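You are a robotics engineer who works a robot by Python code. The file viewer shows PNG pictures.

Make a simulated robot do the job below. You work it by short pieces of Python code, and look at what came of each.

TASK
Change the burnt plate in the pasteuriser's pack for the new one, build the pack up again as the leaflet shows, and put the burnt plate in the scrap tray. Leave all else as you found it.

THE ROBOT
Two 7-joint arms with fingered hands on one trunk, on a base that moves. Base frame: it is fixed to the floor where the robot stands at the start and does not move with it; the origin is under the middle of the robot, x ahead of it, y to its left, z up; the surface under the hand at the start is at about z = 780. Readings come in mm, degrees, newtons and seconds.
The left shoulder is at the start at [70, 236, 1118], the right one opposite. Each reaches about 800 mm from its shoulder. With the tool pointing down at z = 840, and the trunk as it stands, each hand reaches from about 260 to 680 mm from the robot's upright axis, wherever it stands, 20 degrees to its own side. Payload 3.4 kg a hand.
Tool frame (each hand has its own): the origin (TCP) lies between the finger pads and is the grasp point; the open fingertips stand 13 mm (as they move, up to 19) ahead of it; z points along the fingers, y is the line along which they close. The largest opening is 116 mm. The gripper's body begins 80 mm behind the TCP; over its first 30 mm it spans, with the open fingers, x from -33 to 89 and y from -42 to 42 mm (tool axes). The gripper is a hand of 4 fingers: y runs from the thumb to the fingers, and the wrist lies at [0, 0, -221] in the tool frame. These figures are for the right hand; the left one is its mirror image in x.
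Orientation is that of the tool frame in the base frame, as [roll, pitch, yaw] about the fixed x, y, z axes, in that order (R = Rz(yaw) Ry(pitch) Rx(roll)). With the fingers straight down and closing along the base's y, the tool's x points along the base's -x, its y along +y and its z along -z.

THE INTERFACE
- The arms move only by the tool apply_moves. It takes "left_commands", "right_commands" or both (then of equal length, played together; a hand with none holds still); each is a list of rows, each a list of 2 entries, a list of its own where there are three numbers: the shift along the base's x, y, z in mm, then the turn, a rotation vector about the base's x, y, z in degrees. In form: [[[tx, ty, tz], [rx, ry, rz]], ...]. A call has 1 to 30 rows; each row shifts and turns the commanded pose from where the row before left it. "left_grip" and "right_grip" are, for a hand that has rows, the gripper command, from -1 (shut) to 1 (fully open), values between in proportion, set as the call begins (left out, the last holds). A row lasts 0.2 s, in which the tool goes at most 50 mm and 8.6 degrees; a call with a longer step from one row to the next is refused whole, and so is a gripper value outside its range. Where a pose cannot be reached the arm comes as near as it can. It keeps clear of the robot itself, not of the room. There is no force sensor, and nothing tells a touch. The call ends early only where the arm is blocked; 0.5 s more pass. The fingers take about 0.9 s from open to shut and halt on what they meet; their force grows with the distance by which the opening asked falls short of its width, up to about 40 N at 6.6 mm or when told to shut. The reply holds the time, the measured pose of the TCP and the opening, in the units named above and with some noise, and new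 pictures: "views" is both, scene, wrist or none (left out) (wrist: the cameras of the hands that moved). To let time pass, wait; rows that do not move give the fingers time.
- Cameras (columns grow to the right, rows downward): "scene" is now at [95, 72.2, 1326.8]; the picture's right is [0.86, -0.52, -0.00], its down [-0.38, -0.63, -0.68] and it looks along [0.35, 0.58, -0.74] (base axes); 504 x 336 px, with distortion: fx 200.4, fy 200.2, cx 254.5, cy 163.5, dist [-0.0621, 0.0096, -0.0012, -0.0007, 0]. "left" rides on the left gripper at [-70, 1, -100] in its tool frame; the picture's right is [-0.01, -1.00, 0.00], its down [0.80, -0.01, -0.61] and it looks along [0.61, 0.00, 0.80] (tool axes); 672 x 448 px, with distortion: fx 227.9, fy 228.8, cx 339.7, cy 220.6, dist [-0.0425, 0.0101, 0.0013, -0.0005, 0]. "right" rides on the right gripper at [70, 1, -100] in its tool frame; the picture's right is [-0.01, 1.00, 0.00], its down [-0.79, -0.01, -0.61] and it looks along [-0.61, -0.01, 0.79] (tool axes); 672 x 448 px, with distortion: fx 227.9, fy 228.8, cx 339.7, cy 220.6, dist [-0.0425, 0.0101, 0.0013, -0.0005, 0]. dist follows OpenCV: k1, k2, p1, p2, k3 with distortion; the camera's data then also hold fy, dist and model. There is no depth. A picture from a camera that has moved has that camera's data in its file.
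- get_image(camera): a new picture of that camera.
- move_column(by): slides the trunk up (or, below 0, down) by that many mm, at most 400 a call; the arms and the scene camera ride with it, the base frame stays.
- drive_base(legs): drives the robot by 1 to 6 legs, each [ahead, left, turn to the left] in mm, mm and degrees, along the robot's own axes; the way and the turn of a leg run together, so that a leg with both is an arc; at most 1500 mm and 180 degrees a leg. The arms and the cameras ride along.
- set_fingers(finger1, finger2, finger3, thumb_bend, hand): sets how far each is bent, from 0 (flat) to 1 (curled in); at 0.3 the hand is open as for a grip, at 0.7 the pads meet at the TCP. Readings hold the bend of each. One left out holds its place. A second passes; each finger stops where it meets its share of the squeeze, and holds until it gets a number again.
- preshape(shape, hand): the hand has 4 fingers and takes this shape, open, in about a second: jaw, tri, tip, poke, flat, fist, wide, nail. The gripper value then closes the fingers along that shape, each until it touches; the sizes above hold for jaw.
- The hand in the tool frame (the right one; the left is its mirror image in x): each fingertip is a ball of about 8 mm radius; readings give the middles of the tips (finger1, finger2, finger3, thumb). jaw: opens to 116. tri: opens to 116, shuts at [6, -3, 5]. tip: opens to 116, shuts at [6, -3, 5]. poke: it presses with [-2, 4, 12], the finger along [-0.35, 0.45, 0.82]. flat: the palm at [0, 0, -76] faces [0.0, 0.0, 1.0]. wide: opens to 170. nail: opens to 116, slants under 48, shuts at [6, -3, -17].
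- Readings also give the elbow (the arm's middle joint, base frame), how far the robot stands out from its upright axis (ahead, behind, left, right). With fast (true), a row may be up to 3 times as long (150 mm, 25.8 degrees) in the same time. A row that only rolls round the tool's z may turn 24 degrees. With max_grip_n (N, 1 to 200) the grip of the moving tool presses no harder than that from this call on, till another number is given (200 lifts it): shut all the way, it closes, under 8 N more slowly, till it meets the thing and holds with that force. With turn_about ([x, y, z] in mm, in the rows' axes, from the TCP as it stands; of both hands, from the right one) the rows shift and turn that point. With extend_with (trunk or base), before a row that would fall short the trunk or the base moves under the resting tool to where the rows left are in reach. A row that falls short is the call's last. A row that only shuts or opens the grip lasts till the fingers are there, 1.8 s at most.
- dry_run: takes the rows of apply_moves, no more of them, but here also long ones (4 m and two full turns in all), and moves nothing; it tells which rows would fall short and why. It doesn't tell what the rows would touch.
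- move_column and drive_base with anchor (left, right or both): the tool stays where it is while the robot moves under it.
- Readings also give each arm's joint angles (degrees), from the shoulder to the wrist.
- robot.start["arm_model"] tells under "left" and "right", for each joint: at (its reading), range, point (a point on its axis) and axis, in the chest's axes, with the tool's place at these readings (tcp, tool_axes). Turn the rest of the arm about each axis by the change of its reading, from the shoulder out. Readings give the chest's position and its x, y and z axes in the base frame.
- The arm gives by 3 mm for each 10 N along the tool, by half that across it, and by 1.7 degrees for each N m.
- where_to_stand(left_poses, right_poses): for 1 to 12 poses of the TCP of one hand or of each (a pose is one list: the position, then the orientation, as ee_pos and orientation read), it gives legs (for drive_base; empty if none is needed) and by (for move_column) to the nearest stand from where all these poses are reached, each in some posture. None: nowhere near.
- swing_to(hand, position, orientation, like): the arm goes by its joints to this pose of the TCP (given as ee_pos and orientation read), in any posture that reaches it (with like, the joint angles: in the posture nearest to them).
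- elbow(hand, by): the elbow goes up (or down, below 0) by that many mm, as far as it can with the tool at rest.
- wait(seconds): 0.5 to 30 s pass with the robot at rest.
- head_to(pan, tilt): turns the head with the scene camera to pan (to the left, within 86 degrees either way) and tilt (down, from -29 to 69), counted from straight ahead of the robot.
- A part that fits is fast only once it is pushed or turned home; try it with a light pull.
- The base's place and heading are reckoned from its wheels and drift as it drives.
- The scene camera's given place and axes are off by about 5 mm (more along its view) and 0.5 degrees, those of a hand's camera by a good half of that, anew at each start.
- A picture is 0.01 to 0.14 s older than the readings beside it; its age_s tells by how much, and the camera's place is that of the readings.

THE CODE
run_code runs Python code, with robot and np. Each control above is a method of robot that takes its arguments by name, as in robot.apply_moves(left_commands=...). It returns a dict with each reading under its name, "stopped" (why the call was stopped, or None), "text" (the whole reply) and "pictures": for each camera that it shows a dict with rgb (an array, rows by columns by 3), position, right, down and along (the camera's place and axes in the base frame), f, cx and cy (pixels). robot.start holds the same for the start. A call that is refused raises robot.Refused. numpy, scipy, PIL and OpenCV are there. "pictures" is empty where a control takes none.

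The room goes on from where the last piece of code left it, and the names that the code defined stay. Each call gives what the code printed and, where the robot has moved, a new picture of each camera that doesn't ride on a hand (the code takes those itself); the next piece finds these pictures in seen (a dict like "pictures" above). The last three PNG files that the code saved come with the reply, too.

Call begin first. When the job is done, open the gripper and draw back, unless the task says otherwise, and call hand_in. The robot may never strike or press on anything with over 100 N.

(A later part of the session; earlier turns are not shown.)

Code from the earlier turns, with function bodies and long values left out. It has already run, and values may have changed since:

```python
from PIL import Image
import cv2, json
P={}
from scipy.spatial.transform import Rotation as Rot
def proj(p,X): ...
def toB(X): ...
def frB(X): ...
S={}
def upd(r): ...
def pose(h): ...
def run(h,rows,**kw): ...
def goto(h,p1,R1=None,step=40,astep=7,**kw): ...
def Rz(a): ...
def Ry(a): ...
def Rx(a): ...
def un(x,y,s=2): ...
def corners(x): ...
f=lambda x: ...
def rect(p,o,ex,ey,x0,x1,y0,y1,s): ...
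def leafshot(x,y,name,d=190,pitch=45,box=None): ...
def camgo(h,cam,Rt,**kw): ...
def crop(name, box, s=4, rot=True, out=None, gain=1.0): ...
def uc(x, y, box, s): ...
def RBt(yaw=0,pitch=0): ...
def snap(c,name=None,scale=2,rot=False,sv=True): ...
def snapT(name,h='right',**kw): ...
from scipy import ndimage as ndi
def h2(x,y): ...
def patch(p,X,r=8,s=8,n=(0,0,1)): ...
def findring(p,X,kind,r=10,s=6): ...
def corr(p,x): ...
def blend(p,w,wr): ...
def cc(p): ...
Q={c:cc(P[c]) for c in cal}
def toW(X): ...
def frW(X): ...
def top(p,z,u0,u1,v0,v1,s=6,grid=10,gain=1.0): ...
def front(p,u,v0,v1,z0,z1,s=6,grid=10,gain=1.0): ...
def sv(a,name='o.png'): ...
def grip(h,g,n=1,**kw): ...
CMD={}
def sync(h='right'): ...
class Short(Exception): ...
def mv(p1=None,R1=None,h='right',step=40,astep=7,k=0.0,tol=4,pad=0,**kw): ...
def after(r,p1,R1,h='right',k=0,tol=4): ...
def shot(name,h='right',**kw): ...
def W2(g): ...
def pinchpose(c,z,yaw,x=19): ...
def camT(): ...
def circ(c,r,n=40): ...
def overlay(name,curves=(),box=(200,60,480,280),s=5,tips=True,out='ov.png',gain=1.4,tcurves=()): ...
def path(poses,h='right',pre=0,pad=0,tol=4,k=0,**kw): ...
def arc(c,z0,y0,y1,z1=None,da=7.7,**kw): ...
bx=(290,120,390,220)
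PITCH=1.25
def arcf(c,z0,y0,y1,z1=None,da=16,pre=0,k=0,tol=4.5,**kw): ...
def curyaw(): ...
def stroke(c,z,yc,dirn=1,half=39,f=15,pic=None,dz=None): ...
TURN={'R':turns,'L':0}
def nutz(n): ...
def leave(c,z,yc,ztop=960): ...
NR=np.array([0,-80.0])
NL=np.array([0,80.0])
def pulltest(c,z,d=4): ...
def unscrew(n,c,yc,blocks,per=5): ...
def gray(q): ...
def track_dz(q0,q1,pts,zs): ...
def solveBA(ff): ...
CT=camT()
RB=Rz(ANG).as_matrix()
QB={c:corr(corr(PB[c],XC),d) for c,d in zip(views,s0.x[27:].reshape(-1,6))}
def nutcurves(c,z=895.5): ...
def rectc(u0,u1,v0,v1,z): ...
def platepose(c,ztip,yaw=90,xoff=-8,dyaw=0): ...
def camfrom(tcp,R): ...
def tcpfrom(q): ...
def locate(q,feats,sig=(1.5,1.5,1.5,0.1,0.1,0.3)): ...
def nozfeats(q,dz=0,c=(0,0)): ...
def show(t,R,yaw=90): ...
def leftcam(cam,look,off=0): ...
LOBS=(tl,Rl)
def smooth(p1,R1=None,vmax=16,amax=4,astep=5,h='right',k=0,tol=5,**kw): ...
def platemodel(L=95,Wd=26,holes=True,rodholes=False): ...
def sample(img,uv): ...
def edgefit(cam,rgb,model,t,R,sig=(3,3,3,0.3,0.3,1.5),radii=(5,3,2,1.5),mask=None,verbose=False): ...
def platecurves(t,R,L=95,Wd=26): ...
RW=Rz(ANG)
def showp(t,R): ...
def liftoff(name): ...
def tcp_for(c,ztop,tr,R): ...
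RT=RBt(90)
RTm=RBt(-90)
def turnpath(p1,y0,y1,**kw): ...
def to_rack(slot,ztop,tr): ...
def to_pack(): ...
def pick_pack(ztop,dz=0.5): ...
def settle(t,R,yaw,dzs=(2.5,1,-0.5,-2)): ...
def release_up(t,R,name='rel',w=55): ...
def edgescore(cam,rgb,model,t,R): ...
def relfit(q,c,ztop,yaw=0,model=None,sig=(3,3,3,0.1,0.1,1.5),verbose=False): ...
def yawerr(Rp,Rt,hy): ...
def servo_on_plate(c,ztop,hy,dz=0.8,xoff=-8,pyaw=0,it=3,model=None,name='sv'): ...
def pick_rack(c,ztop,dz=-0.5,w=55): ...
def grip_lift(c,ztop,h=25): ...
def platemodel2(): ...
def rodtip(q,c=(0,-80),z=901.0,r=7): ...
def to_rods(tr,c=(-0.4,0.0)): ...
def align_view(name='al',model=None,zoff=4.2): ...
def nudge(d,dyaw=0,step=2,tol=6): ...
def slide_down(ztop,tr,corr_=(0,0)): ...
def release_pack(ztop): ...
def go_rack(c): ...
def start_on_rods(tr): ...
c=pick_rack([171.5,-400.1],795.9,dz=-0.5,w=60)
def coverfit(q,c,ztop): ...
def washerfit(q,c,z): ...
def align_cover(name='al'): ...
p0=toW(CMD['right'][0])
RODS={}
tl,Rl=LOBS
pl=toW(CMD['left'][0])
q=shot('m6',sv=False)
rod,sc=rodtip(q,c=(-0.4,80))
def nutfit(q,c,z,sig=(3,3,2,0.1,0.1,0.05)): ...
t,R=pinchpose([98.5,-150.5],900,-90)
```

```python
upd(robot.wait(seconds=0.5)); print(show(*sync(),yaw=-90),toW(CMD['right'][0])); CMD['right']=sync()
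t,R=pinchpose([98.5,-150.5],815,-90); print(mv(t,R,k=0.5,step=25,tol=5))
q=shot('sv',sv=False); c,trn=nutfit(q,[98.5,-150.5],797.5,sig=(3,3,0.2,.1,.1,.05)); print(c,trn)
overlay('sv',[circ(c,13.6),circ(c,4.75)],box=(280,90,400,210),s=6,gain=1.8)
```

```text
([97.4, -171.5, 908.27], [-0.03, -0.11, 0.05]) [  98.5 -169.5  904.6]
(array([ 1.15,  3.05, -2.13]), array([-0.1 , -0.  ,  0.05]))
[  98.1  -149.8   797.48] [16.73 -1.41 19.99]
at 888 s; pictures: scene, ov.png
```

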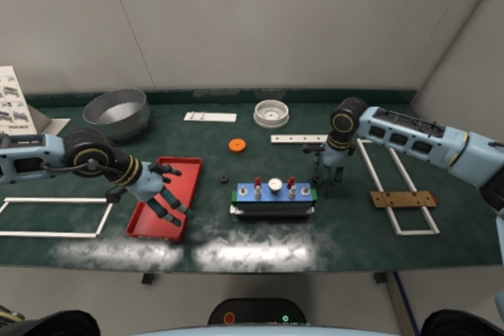

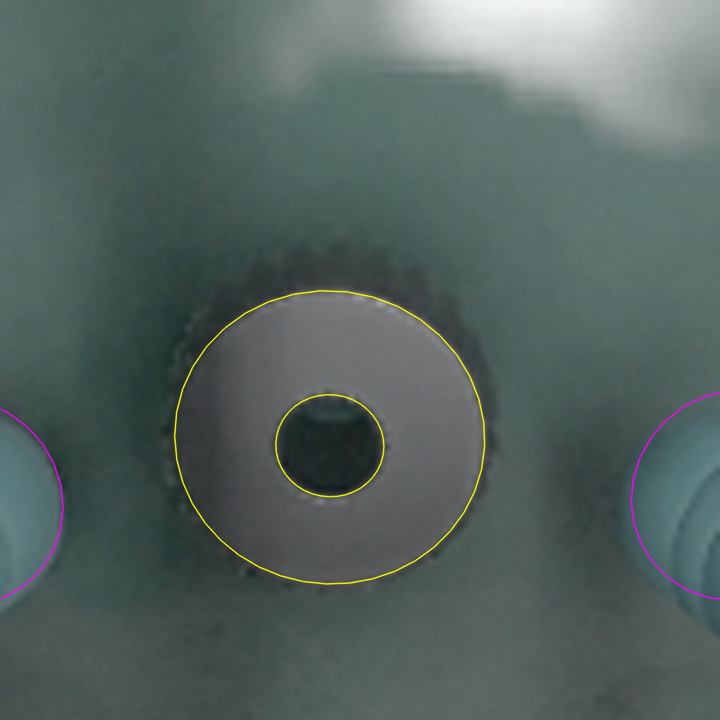

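```python
def grab_nut(c,yaw,ztop=797.5):
    for i,dz in enumerate((5,-1,-1,-1)):
        q=shot('sv',sv=False); cc_,trn=nutfit(q,c,ztop,sig=(3,3,1.0,.1,.1,.05)); Rt=tcpfrom(q)[1]; err=Rt.apply(trn-[19,0,dz]); print(cc_,trn,RB.T@err)
        assert np.abs(err[:2]).max()<5
        if i>=2 and ((np.abs(RB.T@err)<[0.8,0.7,0.9]).all() or i==3): break
        p0,R0=CMD['right']; mv(toW(p0+(1 if i<2 else 0.7)*err),step=5,tol=5)
    grip('right',W2(18),max_grip_n=15); print(S['right_grip_width'],S['right_fingertips'])
    q=shot('gn0',sv=False); print(nutfit(q,c,ztop))
    p0=toW(CMD['right'][0]); mv(p0+[0,0,20],step=5,k=0.5,tol=5)
    q=shot('gn1',sv=False); tc,Rt=tcpfrom(q); g=toW(tc+Rt.apply([19,0,-1])); cc_,trn=nutfit(q,g[:2],g[2]); print(cc_,trn)
    a=overlay('gn0',box=(285,120,395,220),s=7,gain=1.8,out=None); b=overlay('gn1',[circ(cc_,13.6),circ(cc_,4.75)],box=(285,120,395,220),s=7,gain=1.8,out=None); sv(np.hstack([a,b]))
    return trn
trn=grab_nut(c[:2],-90)
for n in('kr2','kl2','kn0'):
    q=QB[n]; cc_=[0,80] if 'l' in n else [0,-80]; print(n,nutfit(q,cc_,899.5 if n=='kr2' else 895.3))
```

```text
[  98.1  -149.91  797.19] [16.62 -1.4  20.28] [ -1.43  -2.43 -15.27]
[  98.9  -149.7   796.92] [19.95 -0.31  4.42] [-0.31  0.95 -5.42]
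[  98.4  -149.98  796.5 ] [19.64  1.06 -0.82] [ 1.06  0.64 -0.18]
[  98.38 -150.01  796.46] [19.52  1.02 -1.13] [1.02 0.52 0.13]
22.2 [[18.6, 20.6, 3.8], [-19.2, 5.7, 0.2], [-19.0, -6.2, 0.7], [19.1, -18.9, 3.9]]
(array([  98.43, -149.97,  797.27]), array([19.46,  1.02, -1.94]))
[ 100.11 -148.03  815.77] [19.27  1.12 -1.46]
kr2 (array([ -0.79, -80.09, 898.72]), array([18.84, -0.13, -2.7 ]))
kl2 (array([  0.37,  79.46, 896.28]), array([20.46, -0.93, -3.21]))
kn0 (array([ -0.04, -80.09, 896.58]), array([18.6 ,  0.28, -2.43]))
at 893 s; pictures: scene, o.png
```

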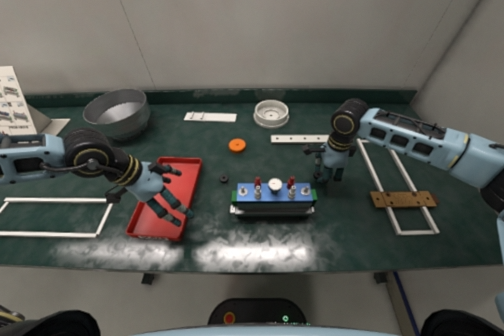

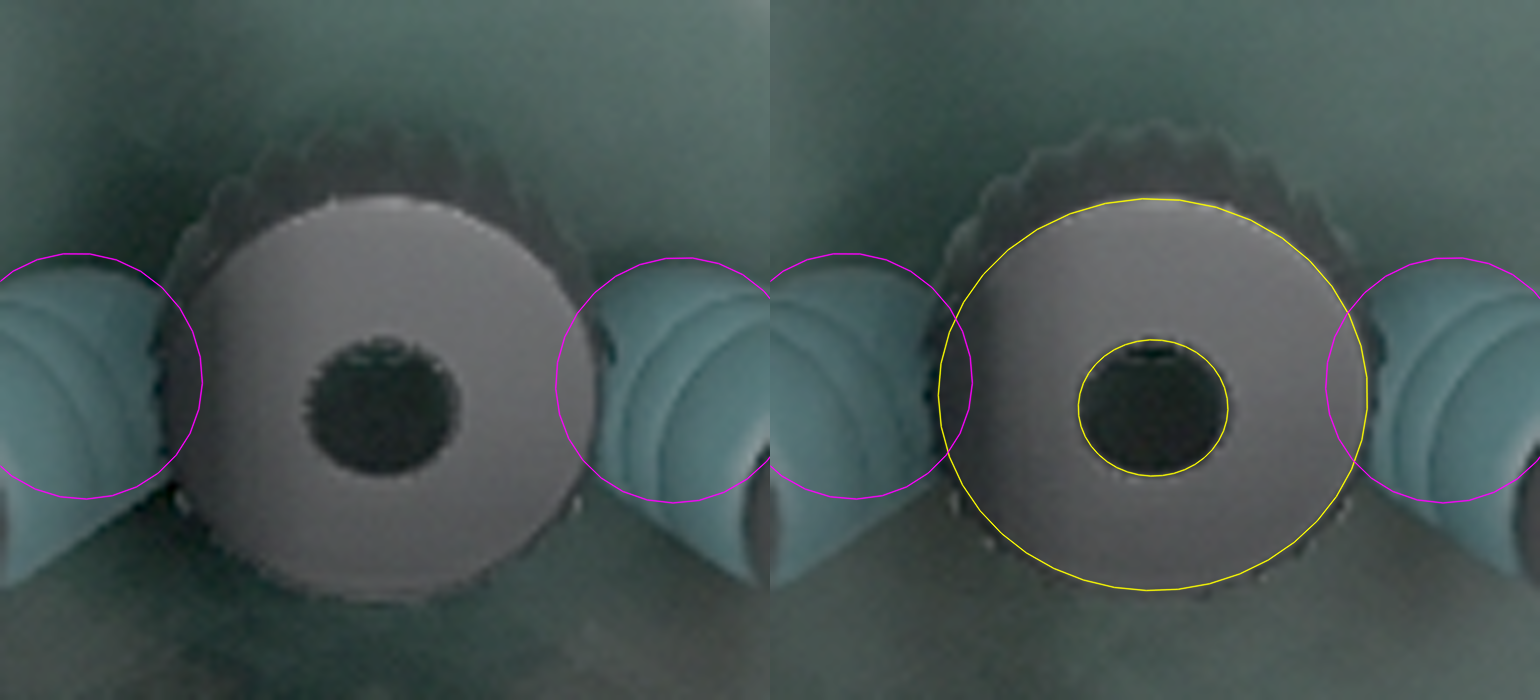

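```python
CY=Rz(-0.19)
def nut_vs_rod(side,trn,name='al'):
    sg=-1 if side=='R' else 1
    q=shot(name,sv=False); ft=[]
    for u,k in((-14,'w'),(14,'r')):
        X=frW(CY.apply([u,42*sg,0])+[0,0,920.3]); uv,sc=findring(q,X,k,r=9); assert sc>0.7,sc; ft.append((X,uv))
    t,R,q2,res=locate(q,ft,sig=(2,2,2,0.08,0.08,0.12))
    g=toW(t+R.apply(trn)); cc_,tr2=nutfit(q2,g[:2],g[2],sig=(2,2,0.3,.1,.1,.05))
    rod=CY.apply([0,80*sg,0])[:2]+RODS[side]
    print('nut',cc_,'tool',tr2,'rod',rod,'err',rod-cc_[:2],'res',round(res,2),'reading',toW(sync()[0]),'vis',toW(t),'cmd',toW(CMD['right'][0]))
    a=overlay(name,box=(250,40,430,230),s=4,gain=1.6,out=None,tips=False)
    shot('l2',h='left',sv=False); b=P['l2']['rgb'][::-1,::-1][80:270,280:460]; b=cv2.resize(b,None,fx=4,fy=4,interpolation=cv2.INTER_CUBIC)
    sv(np.hstack([a,b]))
    return rod-cc_[:2],cc_[2]
def over_rod(side,trn):
    yaw=-90 if side=='R' else 90; R=RBt(yaw); c=(NR if side=='R' else NL)+RODS[side]
    p0=toW(CMD['right'][0]); smooth([p0[0],p0[1],945],R,vmax=30,amax=10,k=0.4)
    t=tcp_for(c,940,trn,R); smooth(t,R,vmax=30,amax=10,k=0.5); mv(t-[0,0,16],step=5,k=0.5)
    e,z=nut_vs_rod(side,trn)
    for i in range(4):
        if np.abs(e).max()<0.6 and z<922: break
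        nudge([0.75*e[0],0.75*e[1],min(0,921-z)]); e,z=nut_vs_rod(side,trn)
    return e,z
e,z=over_rod('R',trn)
```

```text
nut [ -1.05 -80.71 923.26] tool [19.37  0.67 -1.53] rod [ -0.65 -80.43] err [0.4  0.28] res 0.01 reading [  -1.09 -100.8   922.26] vis [  -1.71 -100.09  921.71] cmd [  -1.3  -100.25  922.4 ]
nut [ -1.13 -80.21 921.09] tool [19.37  0.69 -1.54] rod [ -0.65 -80.43] err [ 0.48 -0.22] res 0.21 reading [ -1.3  -99.53 919.03] vis [ -1.83 -99.58 919.56] cmd [  -1.   -100.03  920.14]
at 899 s; pictures: scene, o.png
```

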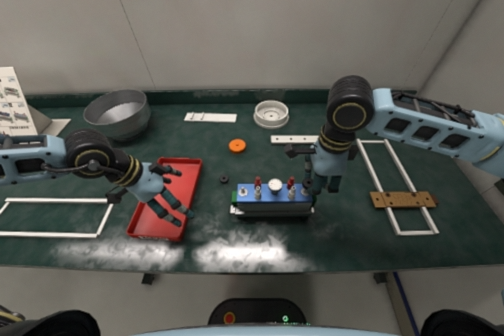

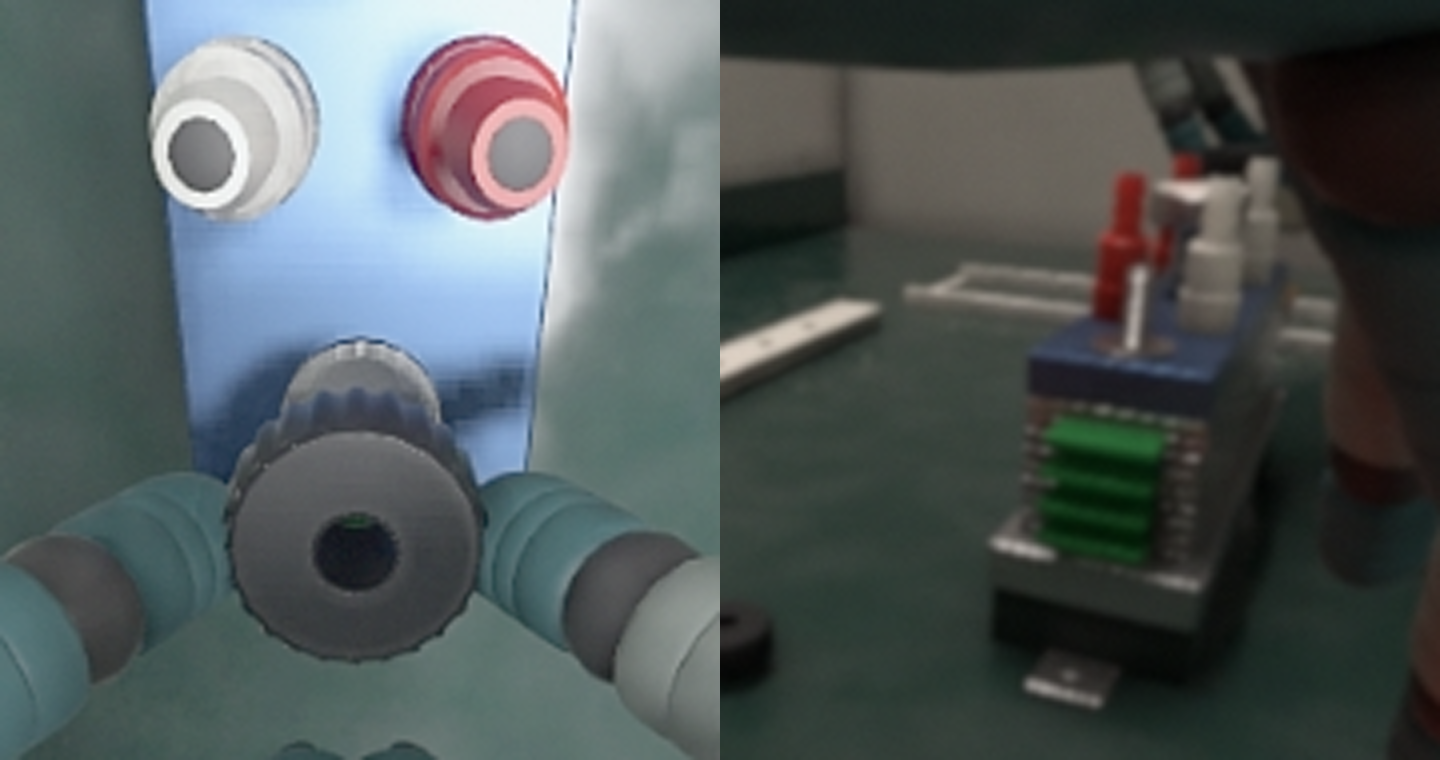

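```python
def lower_nut(side,trn,e,z,targets=(915.5,910,904,901,899,897.5)):
    zc=z
    for zt in targets:
        nudge([0.4*e[0],0.4*e[1],zt-zc],step=1.3,tol=7); zc=zt; e,z=nut_vs_rod(side,trn)
        if z-zt>2.0: print('stalled at',z); break
    return e,z
e,z=lower_nut('R',trn,e,z)
```

```text
nut [ -0.93 -78.81 917.19] tool [20.56  0.85 -4.19] rod [ -0.65 -80.43] err [ 0.29 -1.62] res 0.01 reading [ -0.84 -98.27 913.52] vis [ -1.77 -99.37 913.  ] cmd [  -0.8  -100.12  914.55]
nut [ -0.83 -79.85 911.98] tool [20.52  0.78 -4.3 ] rod [ -0.65 -80.43] err [ 0.19 -0.58] res 0.23 reading [ -1.12 -99.44 908.6 ] vis [  -1.6  -100.37  907.69] cmd [  -0.69 -100.77  909.05]
nut [ -0.42 -81.12 903.11] tool [19.41  0.65 -1.51] rod [ -0.65 -80.43] err [-0.23  0.69] res 0.0 reading [  -0.37 -100.74  901.57] vis [  -1.04 -100.53  901.62] cmd [  -0.61 -101.    903.05]
nut [ -0.62 -79.54 903.1 ] tool [20.13  0.92 -3.68] rod [ -0.65 -80.43] err [-0.03 -0.89] res 0.01 reading [  -0.31 -100.6   899.91] vis [ -1.52 -99.68 899.43] cmd [  -0.7  -100.73  900.05]
stalled at 903.0985606686264
at 904 s; pictures: scene, o.png
```

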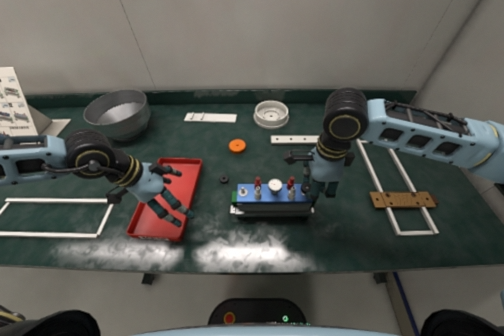

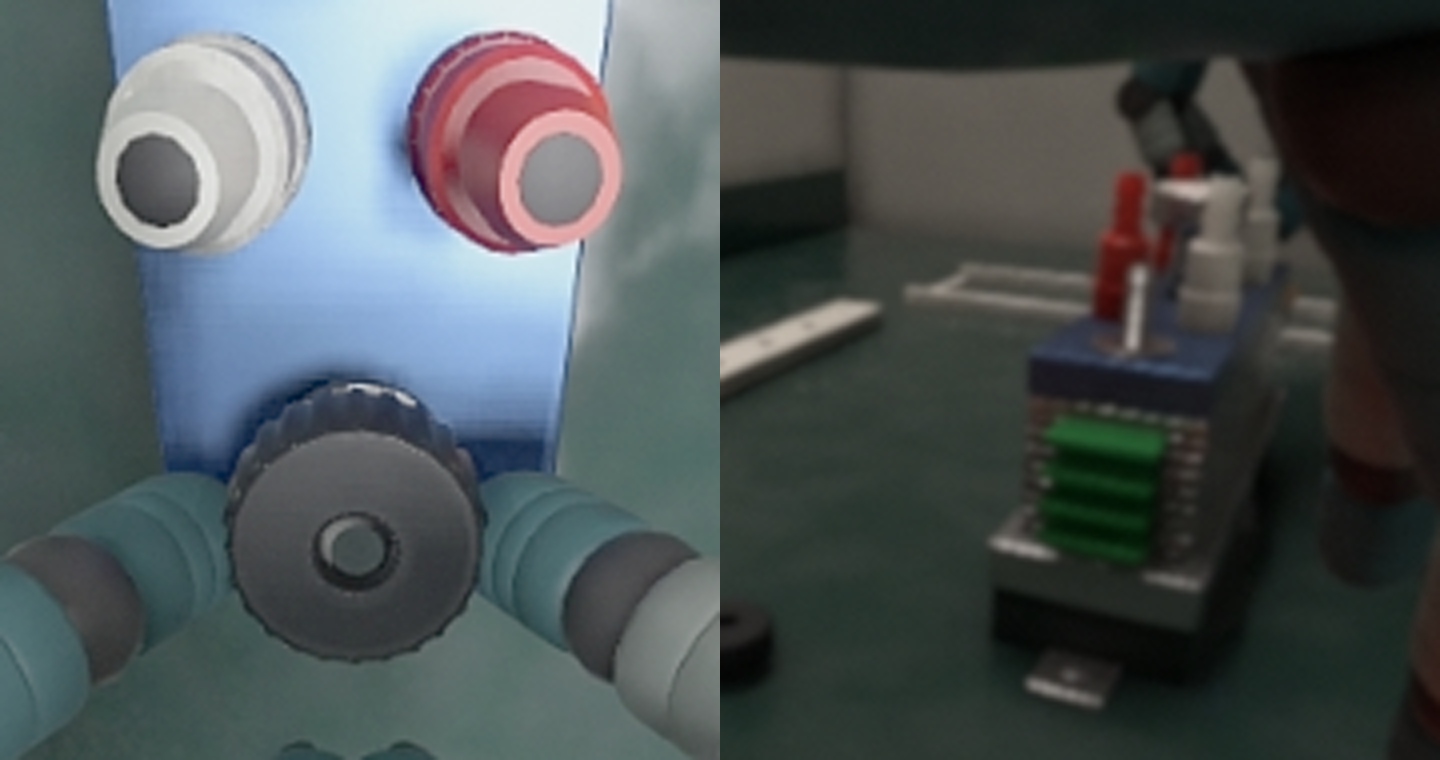

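```python
def vis(side,name='al'):
    sg=-1 if side=='R' else 1
    q=shot(name,sv=False); ft=[]
    for u,k in((-14,'w'),(14,'r')):
        X=frW(CY.apply([u,42*sg,0])+[0,0,920.3]); uv,sc=findring(q,X,k,r=9); assert sc>0.7,sc; ft.append((X,uv))
    t,R,q2,res=locate(q,ft,sig=(2,2,2,0.08,0.08,0.12)); Q[name]=q2
    return t,R
ims=[]
for i in range(3):
    nudge([0,0,-1.5],tol=7); t,R=vis('R'); print('cmd',toW(CMD['right'][0]),'vis',toW(t))
    ims.append(overlay('al',box=bx,s=5,gain=1.8,out=None,tips=False))
sv(np.hstack(ims))
```

```text
cmd [  -0.7  -100.73  898.55] vis [ -1.5  -99.55 897.94]
cmd [  -0.7  -100.73  897.05] vis [  -1.38 -100.11  896.53]
cmd [  -0.7  -100.73  895.55] vis [  -1.42 -100.04  896.4 ]
at 905 s; pictures: scene, o.png
```

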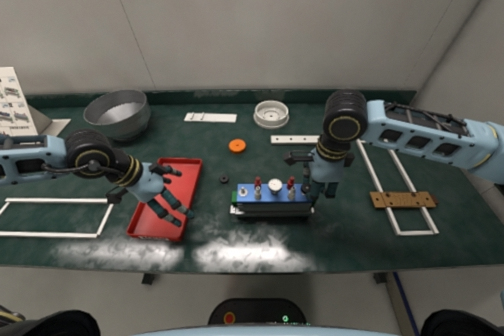

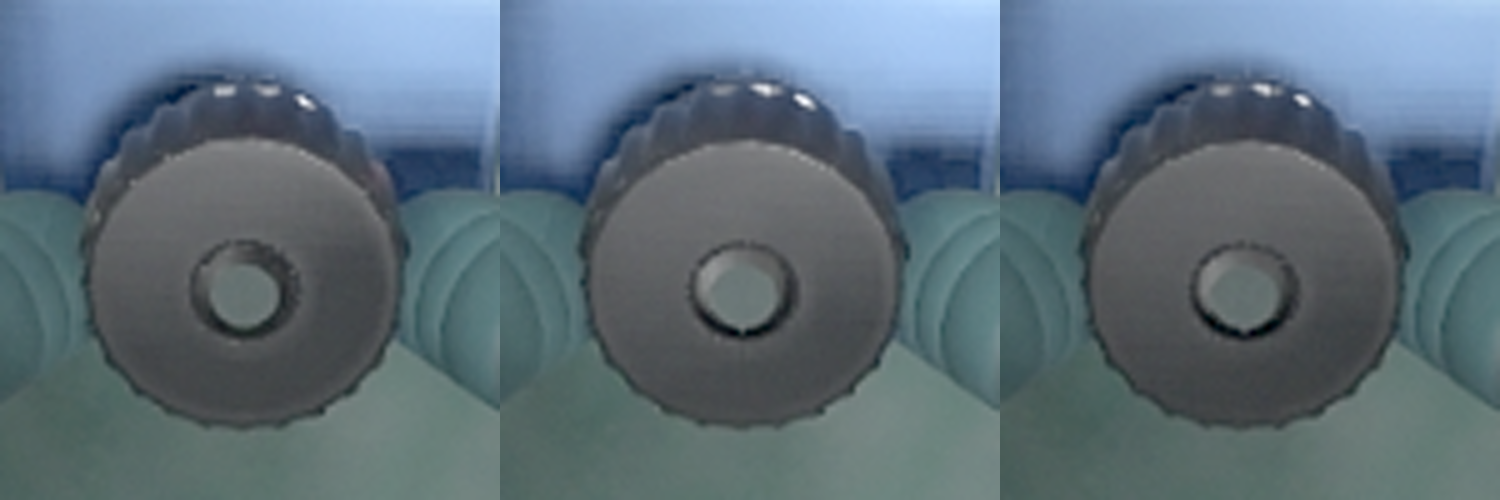

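```python
NR=np.array([-0.4,-80.4]); NL=np.array([-0.5,79.6])
print(arc(NR,890.7,-90,-129,z1=890.4,tol=6)); TURN['R']=39
ims=[]
for i in range(4):
    w=stroke(NR,892-TURN['R']/360*PITCH,-90,dirn=-1,dz=-0.9,pic='n6' if i in(0,3) else None); TURN['R']+=78; print(w)
    if i in(0,3): ims.append(overlay('n6',box=bx,s=6,gain=1.8,out=None,tips=False))
fr,dz=pulltest(NR,892-TURN['R']/360*PITCH-0.5,3.5); print(fr,dz); shot('n6',sv=False); ims.append(overlay('n6',box=bx,s=6,gain=1.8,out=None,tips=False))
sv(np.hstack(ims))
```

```text
(array([-0.42,  0.98,  1.6 ]), array([ 0.37, -0.17,  0.05]))
(19.8, [0.5, 0.4, -0.5], [-1.2, 2.7, 1.6])
(22.6, [-0.5, 1.2, -0.5], [-0.1, 2.5, 0.3])
(22.1, [-0.5, 1.3, -0.8], [-0.5, 1.6, -0.9])
(21.0, [-1.6, 0.4, -0.1], [-0.2, -0.1, 0.4])
False 1.3217992520785629
at 931 s; pictures: scene, o.png
```

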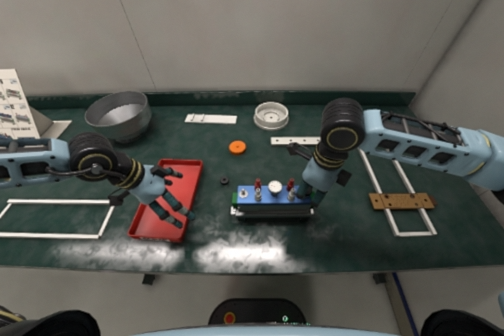

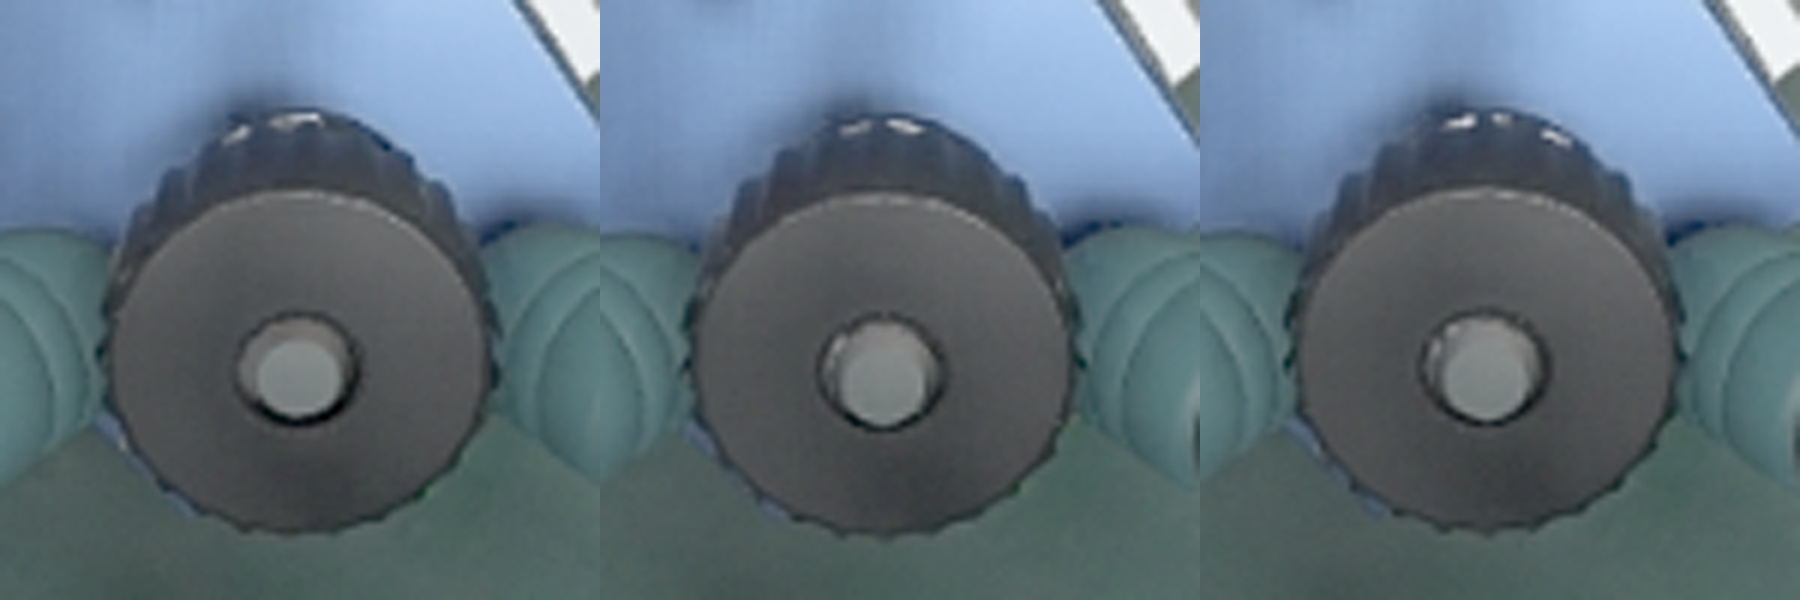

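```python
for i in range(6):
    w=stroke(NR,892.5-TURN['R']/360*PITCH,-90,dirn=-1,dz=-0.5,pic='n6' if i==5 else None); TURN['R']+=78; print(w)
a=overlay('n6',box=bx,s=7,gain=1.8,out=None,tips=False); b=overlay('n2',box=bx,s=7,gain=1.8,out=None,tips=False); sv(np.hstack([a,b]),'t1.png')
leave(NR,890,-90,965)
CMD['left']=pose('left'); pl=toW(CMD['left'][0]); print(mv(pl+[-10,70,90],None,h='left',step=25,tol=8))
mv([30,0,980],RBt(0),astep=8.5,k=0.5,tol=5)
t,R=pinchpose([101.7,150.4],960,90); mv(t,R,astep=8.5,k=0.5,tol=5,right_grip=W2(44))
t,R=pinchpose([101.7,150.4],815,90); mv(t,R,k=0.5,step=25,tol=5)
q=shot('sv',sv=False); c,trn=nutfit(q,[101.7,150.4],797,sig=(3,3,0.2,.1,.1,.05)); print(c,trn)
overlay('sv',[circ(c,13.6),circ(c,4.75)],box=(280,90,400,210),s=6,gain=1.8)
```

```text
(19.8, [-0.0, 1.8, -0.3], [0.9, 2.0, -0.9])
(22.0, [1.3, -0.1, 0.0], [-0.6, 0.5, -1.1])
(21.1, [-0.4, -1.5, 0.9], [-1.6, 1.4, 0.3])
(20.7, [-0.4, 0.2, -0.1], [-1.0, 0.8, -0.2])
(21.9, [-2.2, -0.6, -1.9], [0.6, 1.1, -0.4])
(20.4, [-0.2, 0.1, -0.2], [-1.4, 0.8, 0.7])
(array([0.63, 2.01, 0.  ]), array([0., 0., 0.]))
[101.11 148.67 796.98] [19.9   1.09 22.52]
at 978 s; pictures: scene, t1.png, ov.png
```

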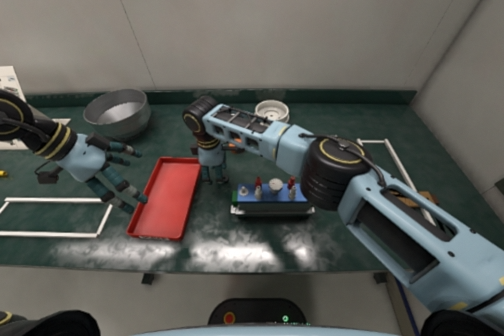

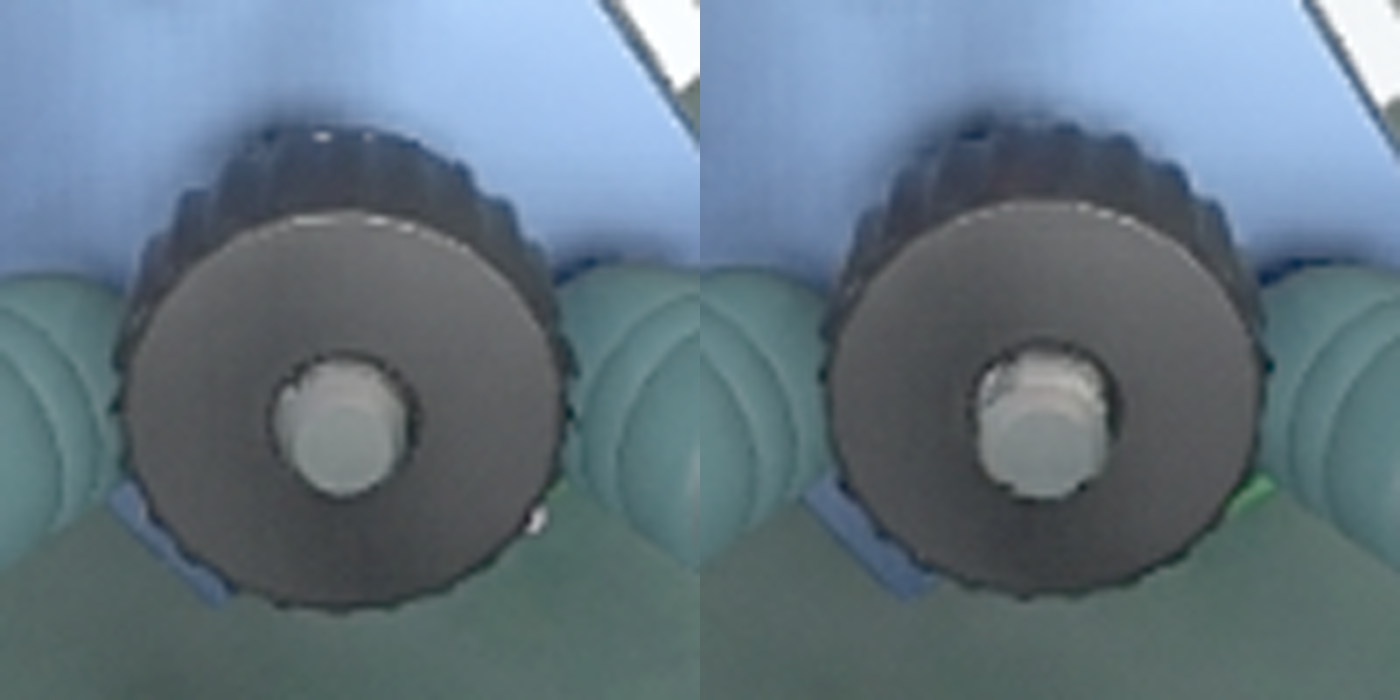

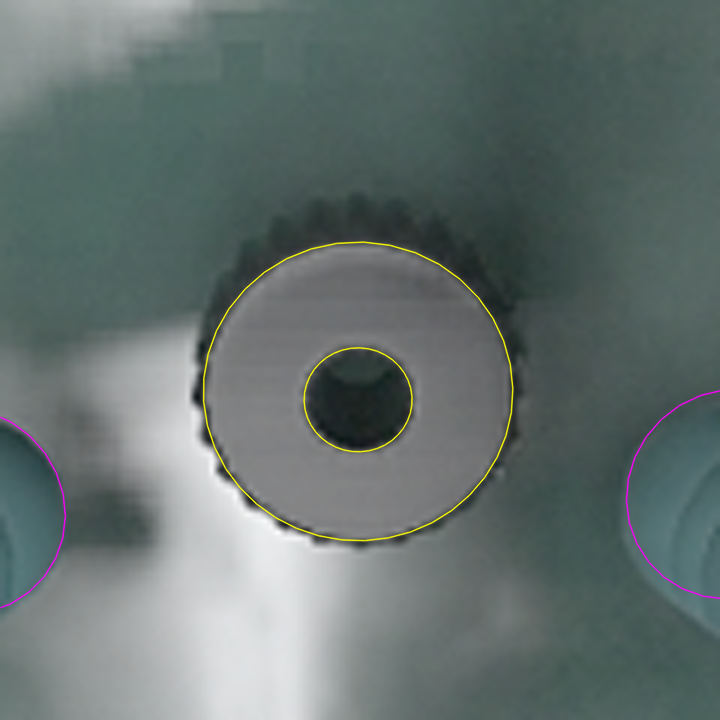

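```python
trn=grab_nut(c[:2],90,ztop=797)
Image.open('o.png').save('t1.png')
assert abs(trn[0]-19)<1.5 and abs(trn[2]+1.3)<1.5
def nut_vs_rod(side,trn,name='al'):
    sg=-1 if side=='R' else 1
    t,R=vis(side,name); g=toW(t+R.apply(trn)); rod=CY.apply([0,80*sg,0])[:2]+RODS[side]
    cc_,tr2=nutfit(Q[name],g[:2],g[2],sig=(2,2,0.05,.1,.1,.05))
    print('nut',g,'fit in tool',tr2,'rod',rod,'err',rod-g[:2],'vis',toW(t),'cmd',toW(CMD['right'][0]))
    overlay(name,[circ(g,13.6),circ(g,4.75)],box=(250,40,430,230),s=4,gain=1.6,out='o.png',tips=False)
    return rod-g[:2],g[2]
e,z=over_rod('L',trn)
```

```text
[101.11 148.8  796.62] [19.77  1.09 22.87] [ -1.06  -0.73 -17.88]
[101.48 149.7  797.69] [18.97 -0.73  4.5 ] [ 0.75  0.04 -5.5 ]
[101.76 150.1  796.74] [18.34  0.23 -0.67] [-0.23  0.66 -0.33]
22.3 [[19.0, 19.4, 4.4], [-18.7, 5.8, -0.3], [-19.5, -6.3, 0.2], [18.1, -18.3, 4.3]]
(array([101.17, 150.35, 797.07]), array([18.38,  0.73, -1.08]))
[ 99.76 149.74 817.39] [18.45  0.9  -1.17]
nut [ -1.68  78.32 923.93] fit in tool [18.37  0.21 -1.17] rod [-0.52 79.43] err [1.16 1.12] vis [ -0.81  96.77 922.77] cmd [ -0.68  96.94 923.3 ]
nut [ -0.75  79.21 921.64] fit in tool [18.38  0.23 -1.17] rod [-0.52 79.43] err [0.23 0.22] vis [  0.13  97.66 920.48] cmd [  0.18  97.77 920.37]
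at 988 s; pictures: scene, t1.png, o.png
```

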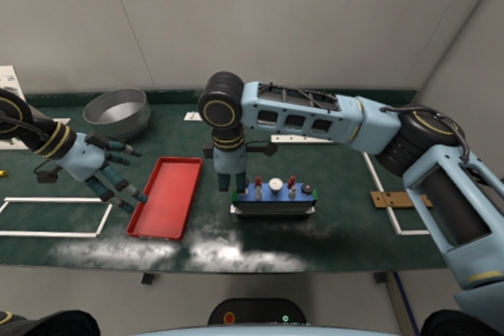

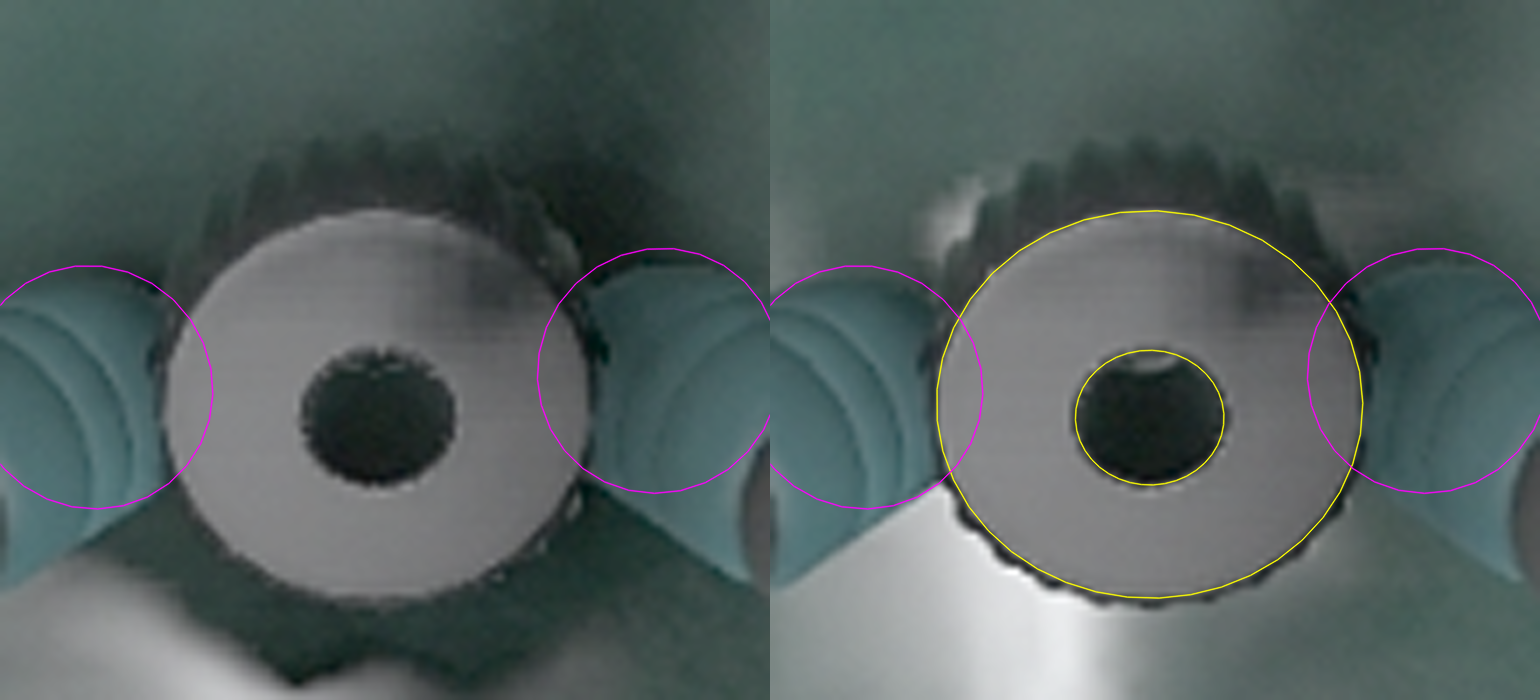

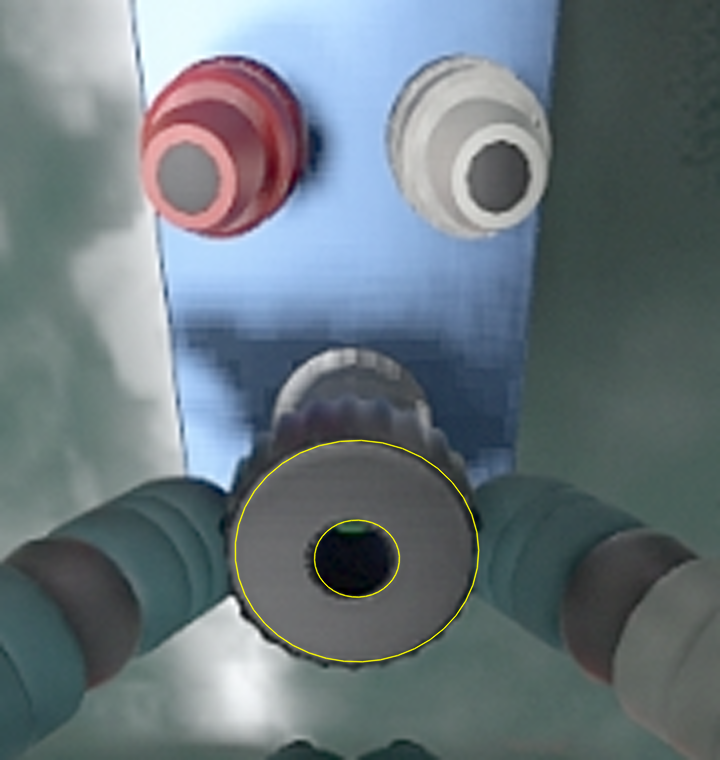

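```python
trn=np.array([18.4,0.25,-1.17]); e=np.array([-0.45,0.2])
e,z=lower_nut('L',trn,e,z,targets=(915.5,910,904,901,899,897.5,896.5))
```

```text
nut [  0.01  78.63 915.91] fit in tool [18.32  0.2  -1.17] rod [-0.52 79.43] err [-0.52  0.8 ] vis [  0.23  97.03 914.75] cmd [  0.    97.85 914.23]
nut [ -0.86  79.12 910.47] fit in tool [18.4   0.21 -1.17] rod [-0.52 79.43] err [0.35 0.31] vis [ -0.64  97.52 909.35] cmd [ -0.2   98.17 908.73]
nut [ -0.77  79.16 905.11] fit in tool [18.16  0.11 -1.17] rod [-0.52 79.43] err [0.25 0.27] vis [ -0.55  97.56 903.99] cmd [ -0.07  98.3  902.73]
nut [ -0.73  79.18 902.06] fit in tool [17.99  0.06 -1.17] rod [-0.52 79.43] err [0.21 0.25] vis [ -0.51  97.58 900.91] cmd [  0.04  98.41 899.73]
nut [ -0.62  79.36 899.69] fit in tool [18.38  0.09 -1.17] rod [-0.52 79.43] err [0.11 0.07] vis [ -0.43  97.76 898.55] cmd [  0.12  98.51 897.73]
nut [ -0.36  79.83 898.74] fit in tool [18.22  0.26 -1.17] rod [-0.52 79.43] err [-0.15 -0.4 ] vis [ -0.16  98.23 897.6 ] cmd [  0.16  98.54 896.23]
nut [ -0.37  79.64 897.92] fit in tool [17.84  0.18 -1.17] rod [-0.52 79.43] err [-0.14 -0.2 ] vis [ -0.13  98.04 896.78] cmd [  0.1   98.38 895.23]
at 995 s; pictures: scene, o.png
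```

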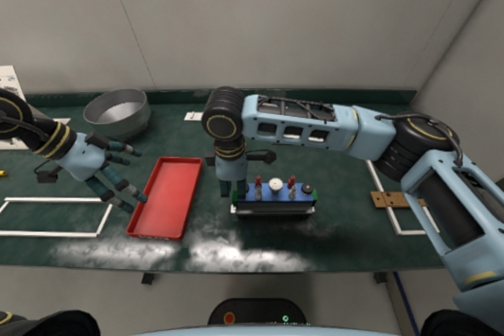

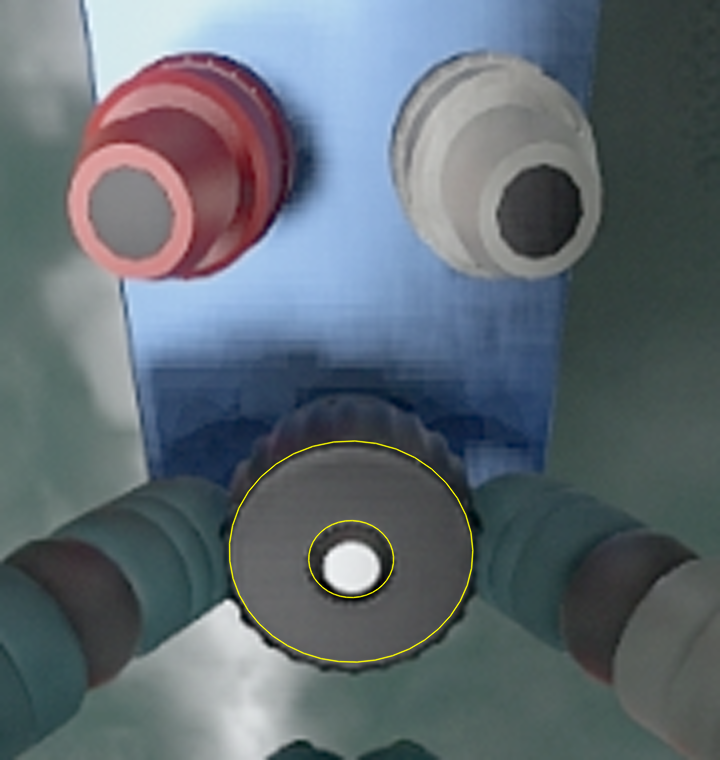

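```python
NL=np.array([-0.3,79.6])
print(arc(NL,890.8,90,51,z1=890.5,tol=6)); TURN['L']=39
ims=[]
for i in range(10):
    w=stroke(NL,892.5-TURN['L']/360*PITCH,90,dirn=-1,dz=-0.9 if i<3 else -0.5,pic='n6' if i in(0,3,9) else None); TURN['L']+=78
    if i in(0,3,9): print(w); ims.append(overlay('n6',box=bx,s=6,gain=1.8,out=None,tips=False))
    if i==3:
        fr,dz=pulltest(NL,892.5-TURN['L']/360*PITCH-0.5,3.5); print(fr,dz); assert not fr
sv(np.hstack(ims)); print(TURN)
```

```text
(array([-0.29,  0.63,  1.9 ]), array([-0.3 ,  0.11,  0.35]))
(21.2, [-0.1, -0.7, 0.9], [-0.2, -0.4, 0.8])
(22.1, [-0.6, -0.7, -0.6], [-0.4, 0.3, 0.1])
False 0.9471588913355617
(21.6, [0.7, 0.9, -0.4], [1.0, 1.1, -0.4])
{'R': 819, 'L': 819}
at 1058 s; pictures: scene, o.png
```

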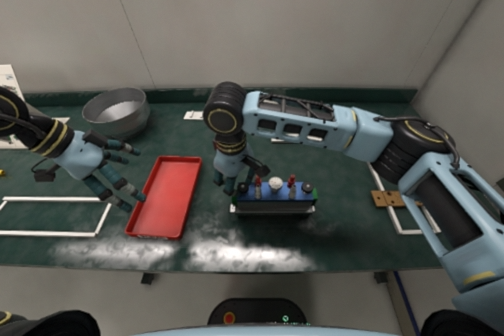

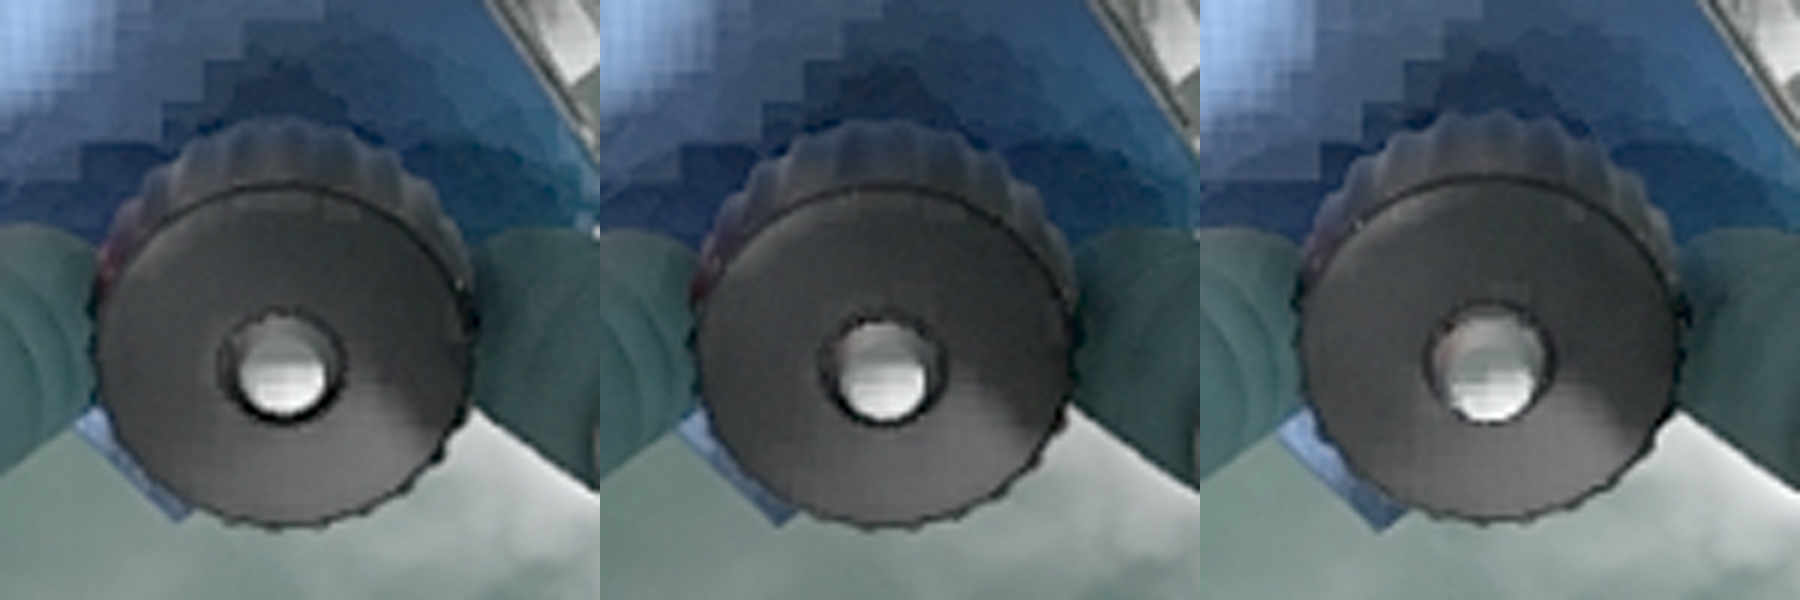

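```python
def knurl(q,ztop=-1.3):
    # centre of the nut's top from its rim, then the phase of the 24 ribs on the near wall (tool frame)
    a=np.radians(np.arange(0,360,10.)); n=np.stack([np.cos(a),np.sin(a),0*a],1)
    model=(13.6*n,n,np.zeros(36,int))
    t,_=edgefit(CT,q['rgb'],model,np.array([18.8,0.4,ztop]),Rot.identity(),sig=(2,2,0.05,.01,.01,.01),radii=(3,2,1.5))
    th=np.radians(np.arange(-52.5,52.5,0.5)); img=np.sqrt(q['rgb'].astype(np.float32)/255); prof=0
    for dz in(4,5.5,7,8.5,10):
        X=t+np.stack([14.1*np.cos(th),14.1*np.sin(th),dz+0*th],1); prof=prof+sample(img,proj(CT,X)).mean(1)
    prof=prof-ndi.uniform_filter1d(prof,30,mode='nearest')
    c=(prof*np.hanning(len(th))*np.exp(1j*24*th)).sum()
    return np.degrees(np.angle(c))/24,abs(c)
def wrap15(x): return (x+7.5)%15-7.5
def mstroke(c,z,yc,f=15,half=39,segs=(19,20,20,19),keep=None):
    arcf(c,z,curyaw(),yc+half,pre=1,k=0.4,right_grip=W2(39))
    grip('right',W2(18),max_grip_n=f); y=yc+half
    q=shot('k0',sv=False); ph,_=knurl(q); out=[];lag=[]
    for d in segs:
        e=arc(c,z,y,y-d,tol=6); y-=d; q=shot('k1',sv=False); p2,am=knurl(q); out.append(round(float(wrap15(p2-ph)),1)); ph=p2
        lag.append(round(float(show(*sync(),yaw=y)[1][2]),2))
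    print('f',f,'slip per segment',out,'yaw lag',lag,'amp',round(am,2),'w',S['right_grip_width'])
    return out
for i in range(4):
    o=mstroke(NL,max(889.3,892.5-TURN['L']/360*PITCH),90); TURN['L']+=78
overlay('k1',box=bx,s=7,gain=1.8,tips=False); print(TURN)
```

```text
f 15 slip per segment [0.1, -0.5, -0.2, 0.6] yaw lag [0.09, 0.24, 0.07, -0.1] amp 4.72 w 22.2
f 15 slip per segment [-2.9, -0.7, -0.8, -2.6] yaw lag [0.4, -0.08, -0.03, 0.16] amp 5.65 w 20.8
f 15 slip per segment [0.0, -0.4, -0.1, -3.0] yaw lag [0.07, 0.14, 0.22, 0.32] amp 5.45 w 21.1
f 15 slip per segment [0.2, -0.4, -0.4, -0.9] yaw lag [0.19, 0.04, -0.12, 0.03] amp 5.84 w 23.4
{'R': 819, 'L': 1131}
at 1092 s; pictures: scene, ov.png
```

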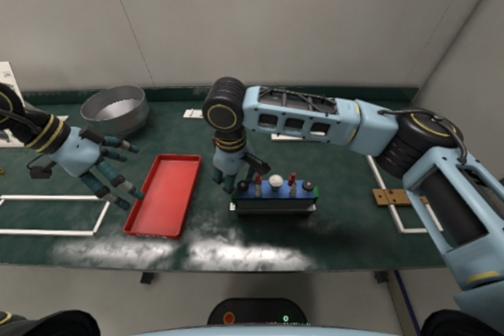

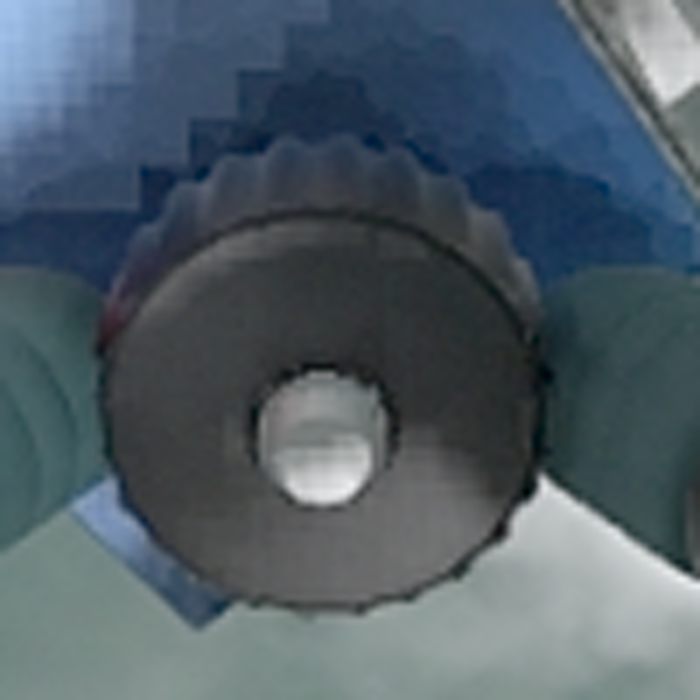

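```python
for i in range(4):
    o=mstroke(NL,889.3,90); TURN['L']+=78
    if sum(abs(x)>3.2 for x in o[-2:])==2: break
overlay('k1',box=bx,s=7,gain=1.8,tips=False); print(TURN)
```

```text
f 15 slip per segment [0.4, -0.5, -0.8, -2.0] yaw lag [0.06, 0.16, -0.01, 0.27] amp 5.52 w 21.2
f 15 slip per segment [-5.2, -0.4, -1.1, -0.1] yaw lag [0.3, 0.41, 0.49, 0.21] amp 4.72 w 21.6
f 15 slip per segment [-1.5, -0.7, -0.6, 0.7] yaw lag [0.06, 0.17, 0.24, 0.09] amp 4.96 w 21.9
f 15 slip per segment [-5.4, -1.5, -0.5, -1.3] yaw lag [0.17, 0.44, 0.25, 0.11] amp 5.09 w 21.6
{'R': 819, 'L': 1443}
at 1126 s; pictures: scene, ov.png
```

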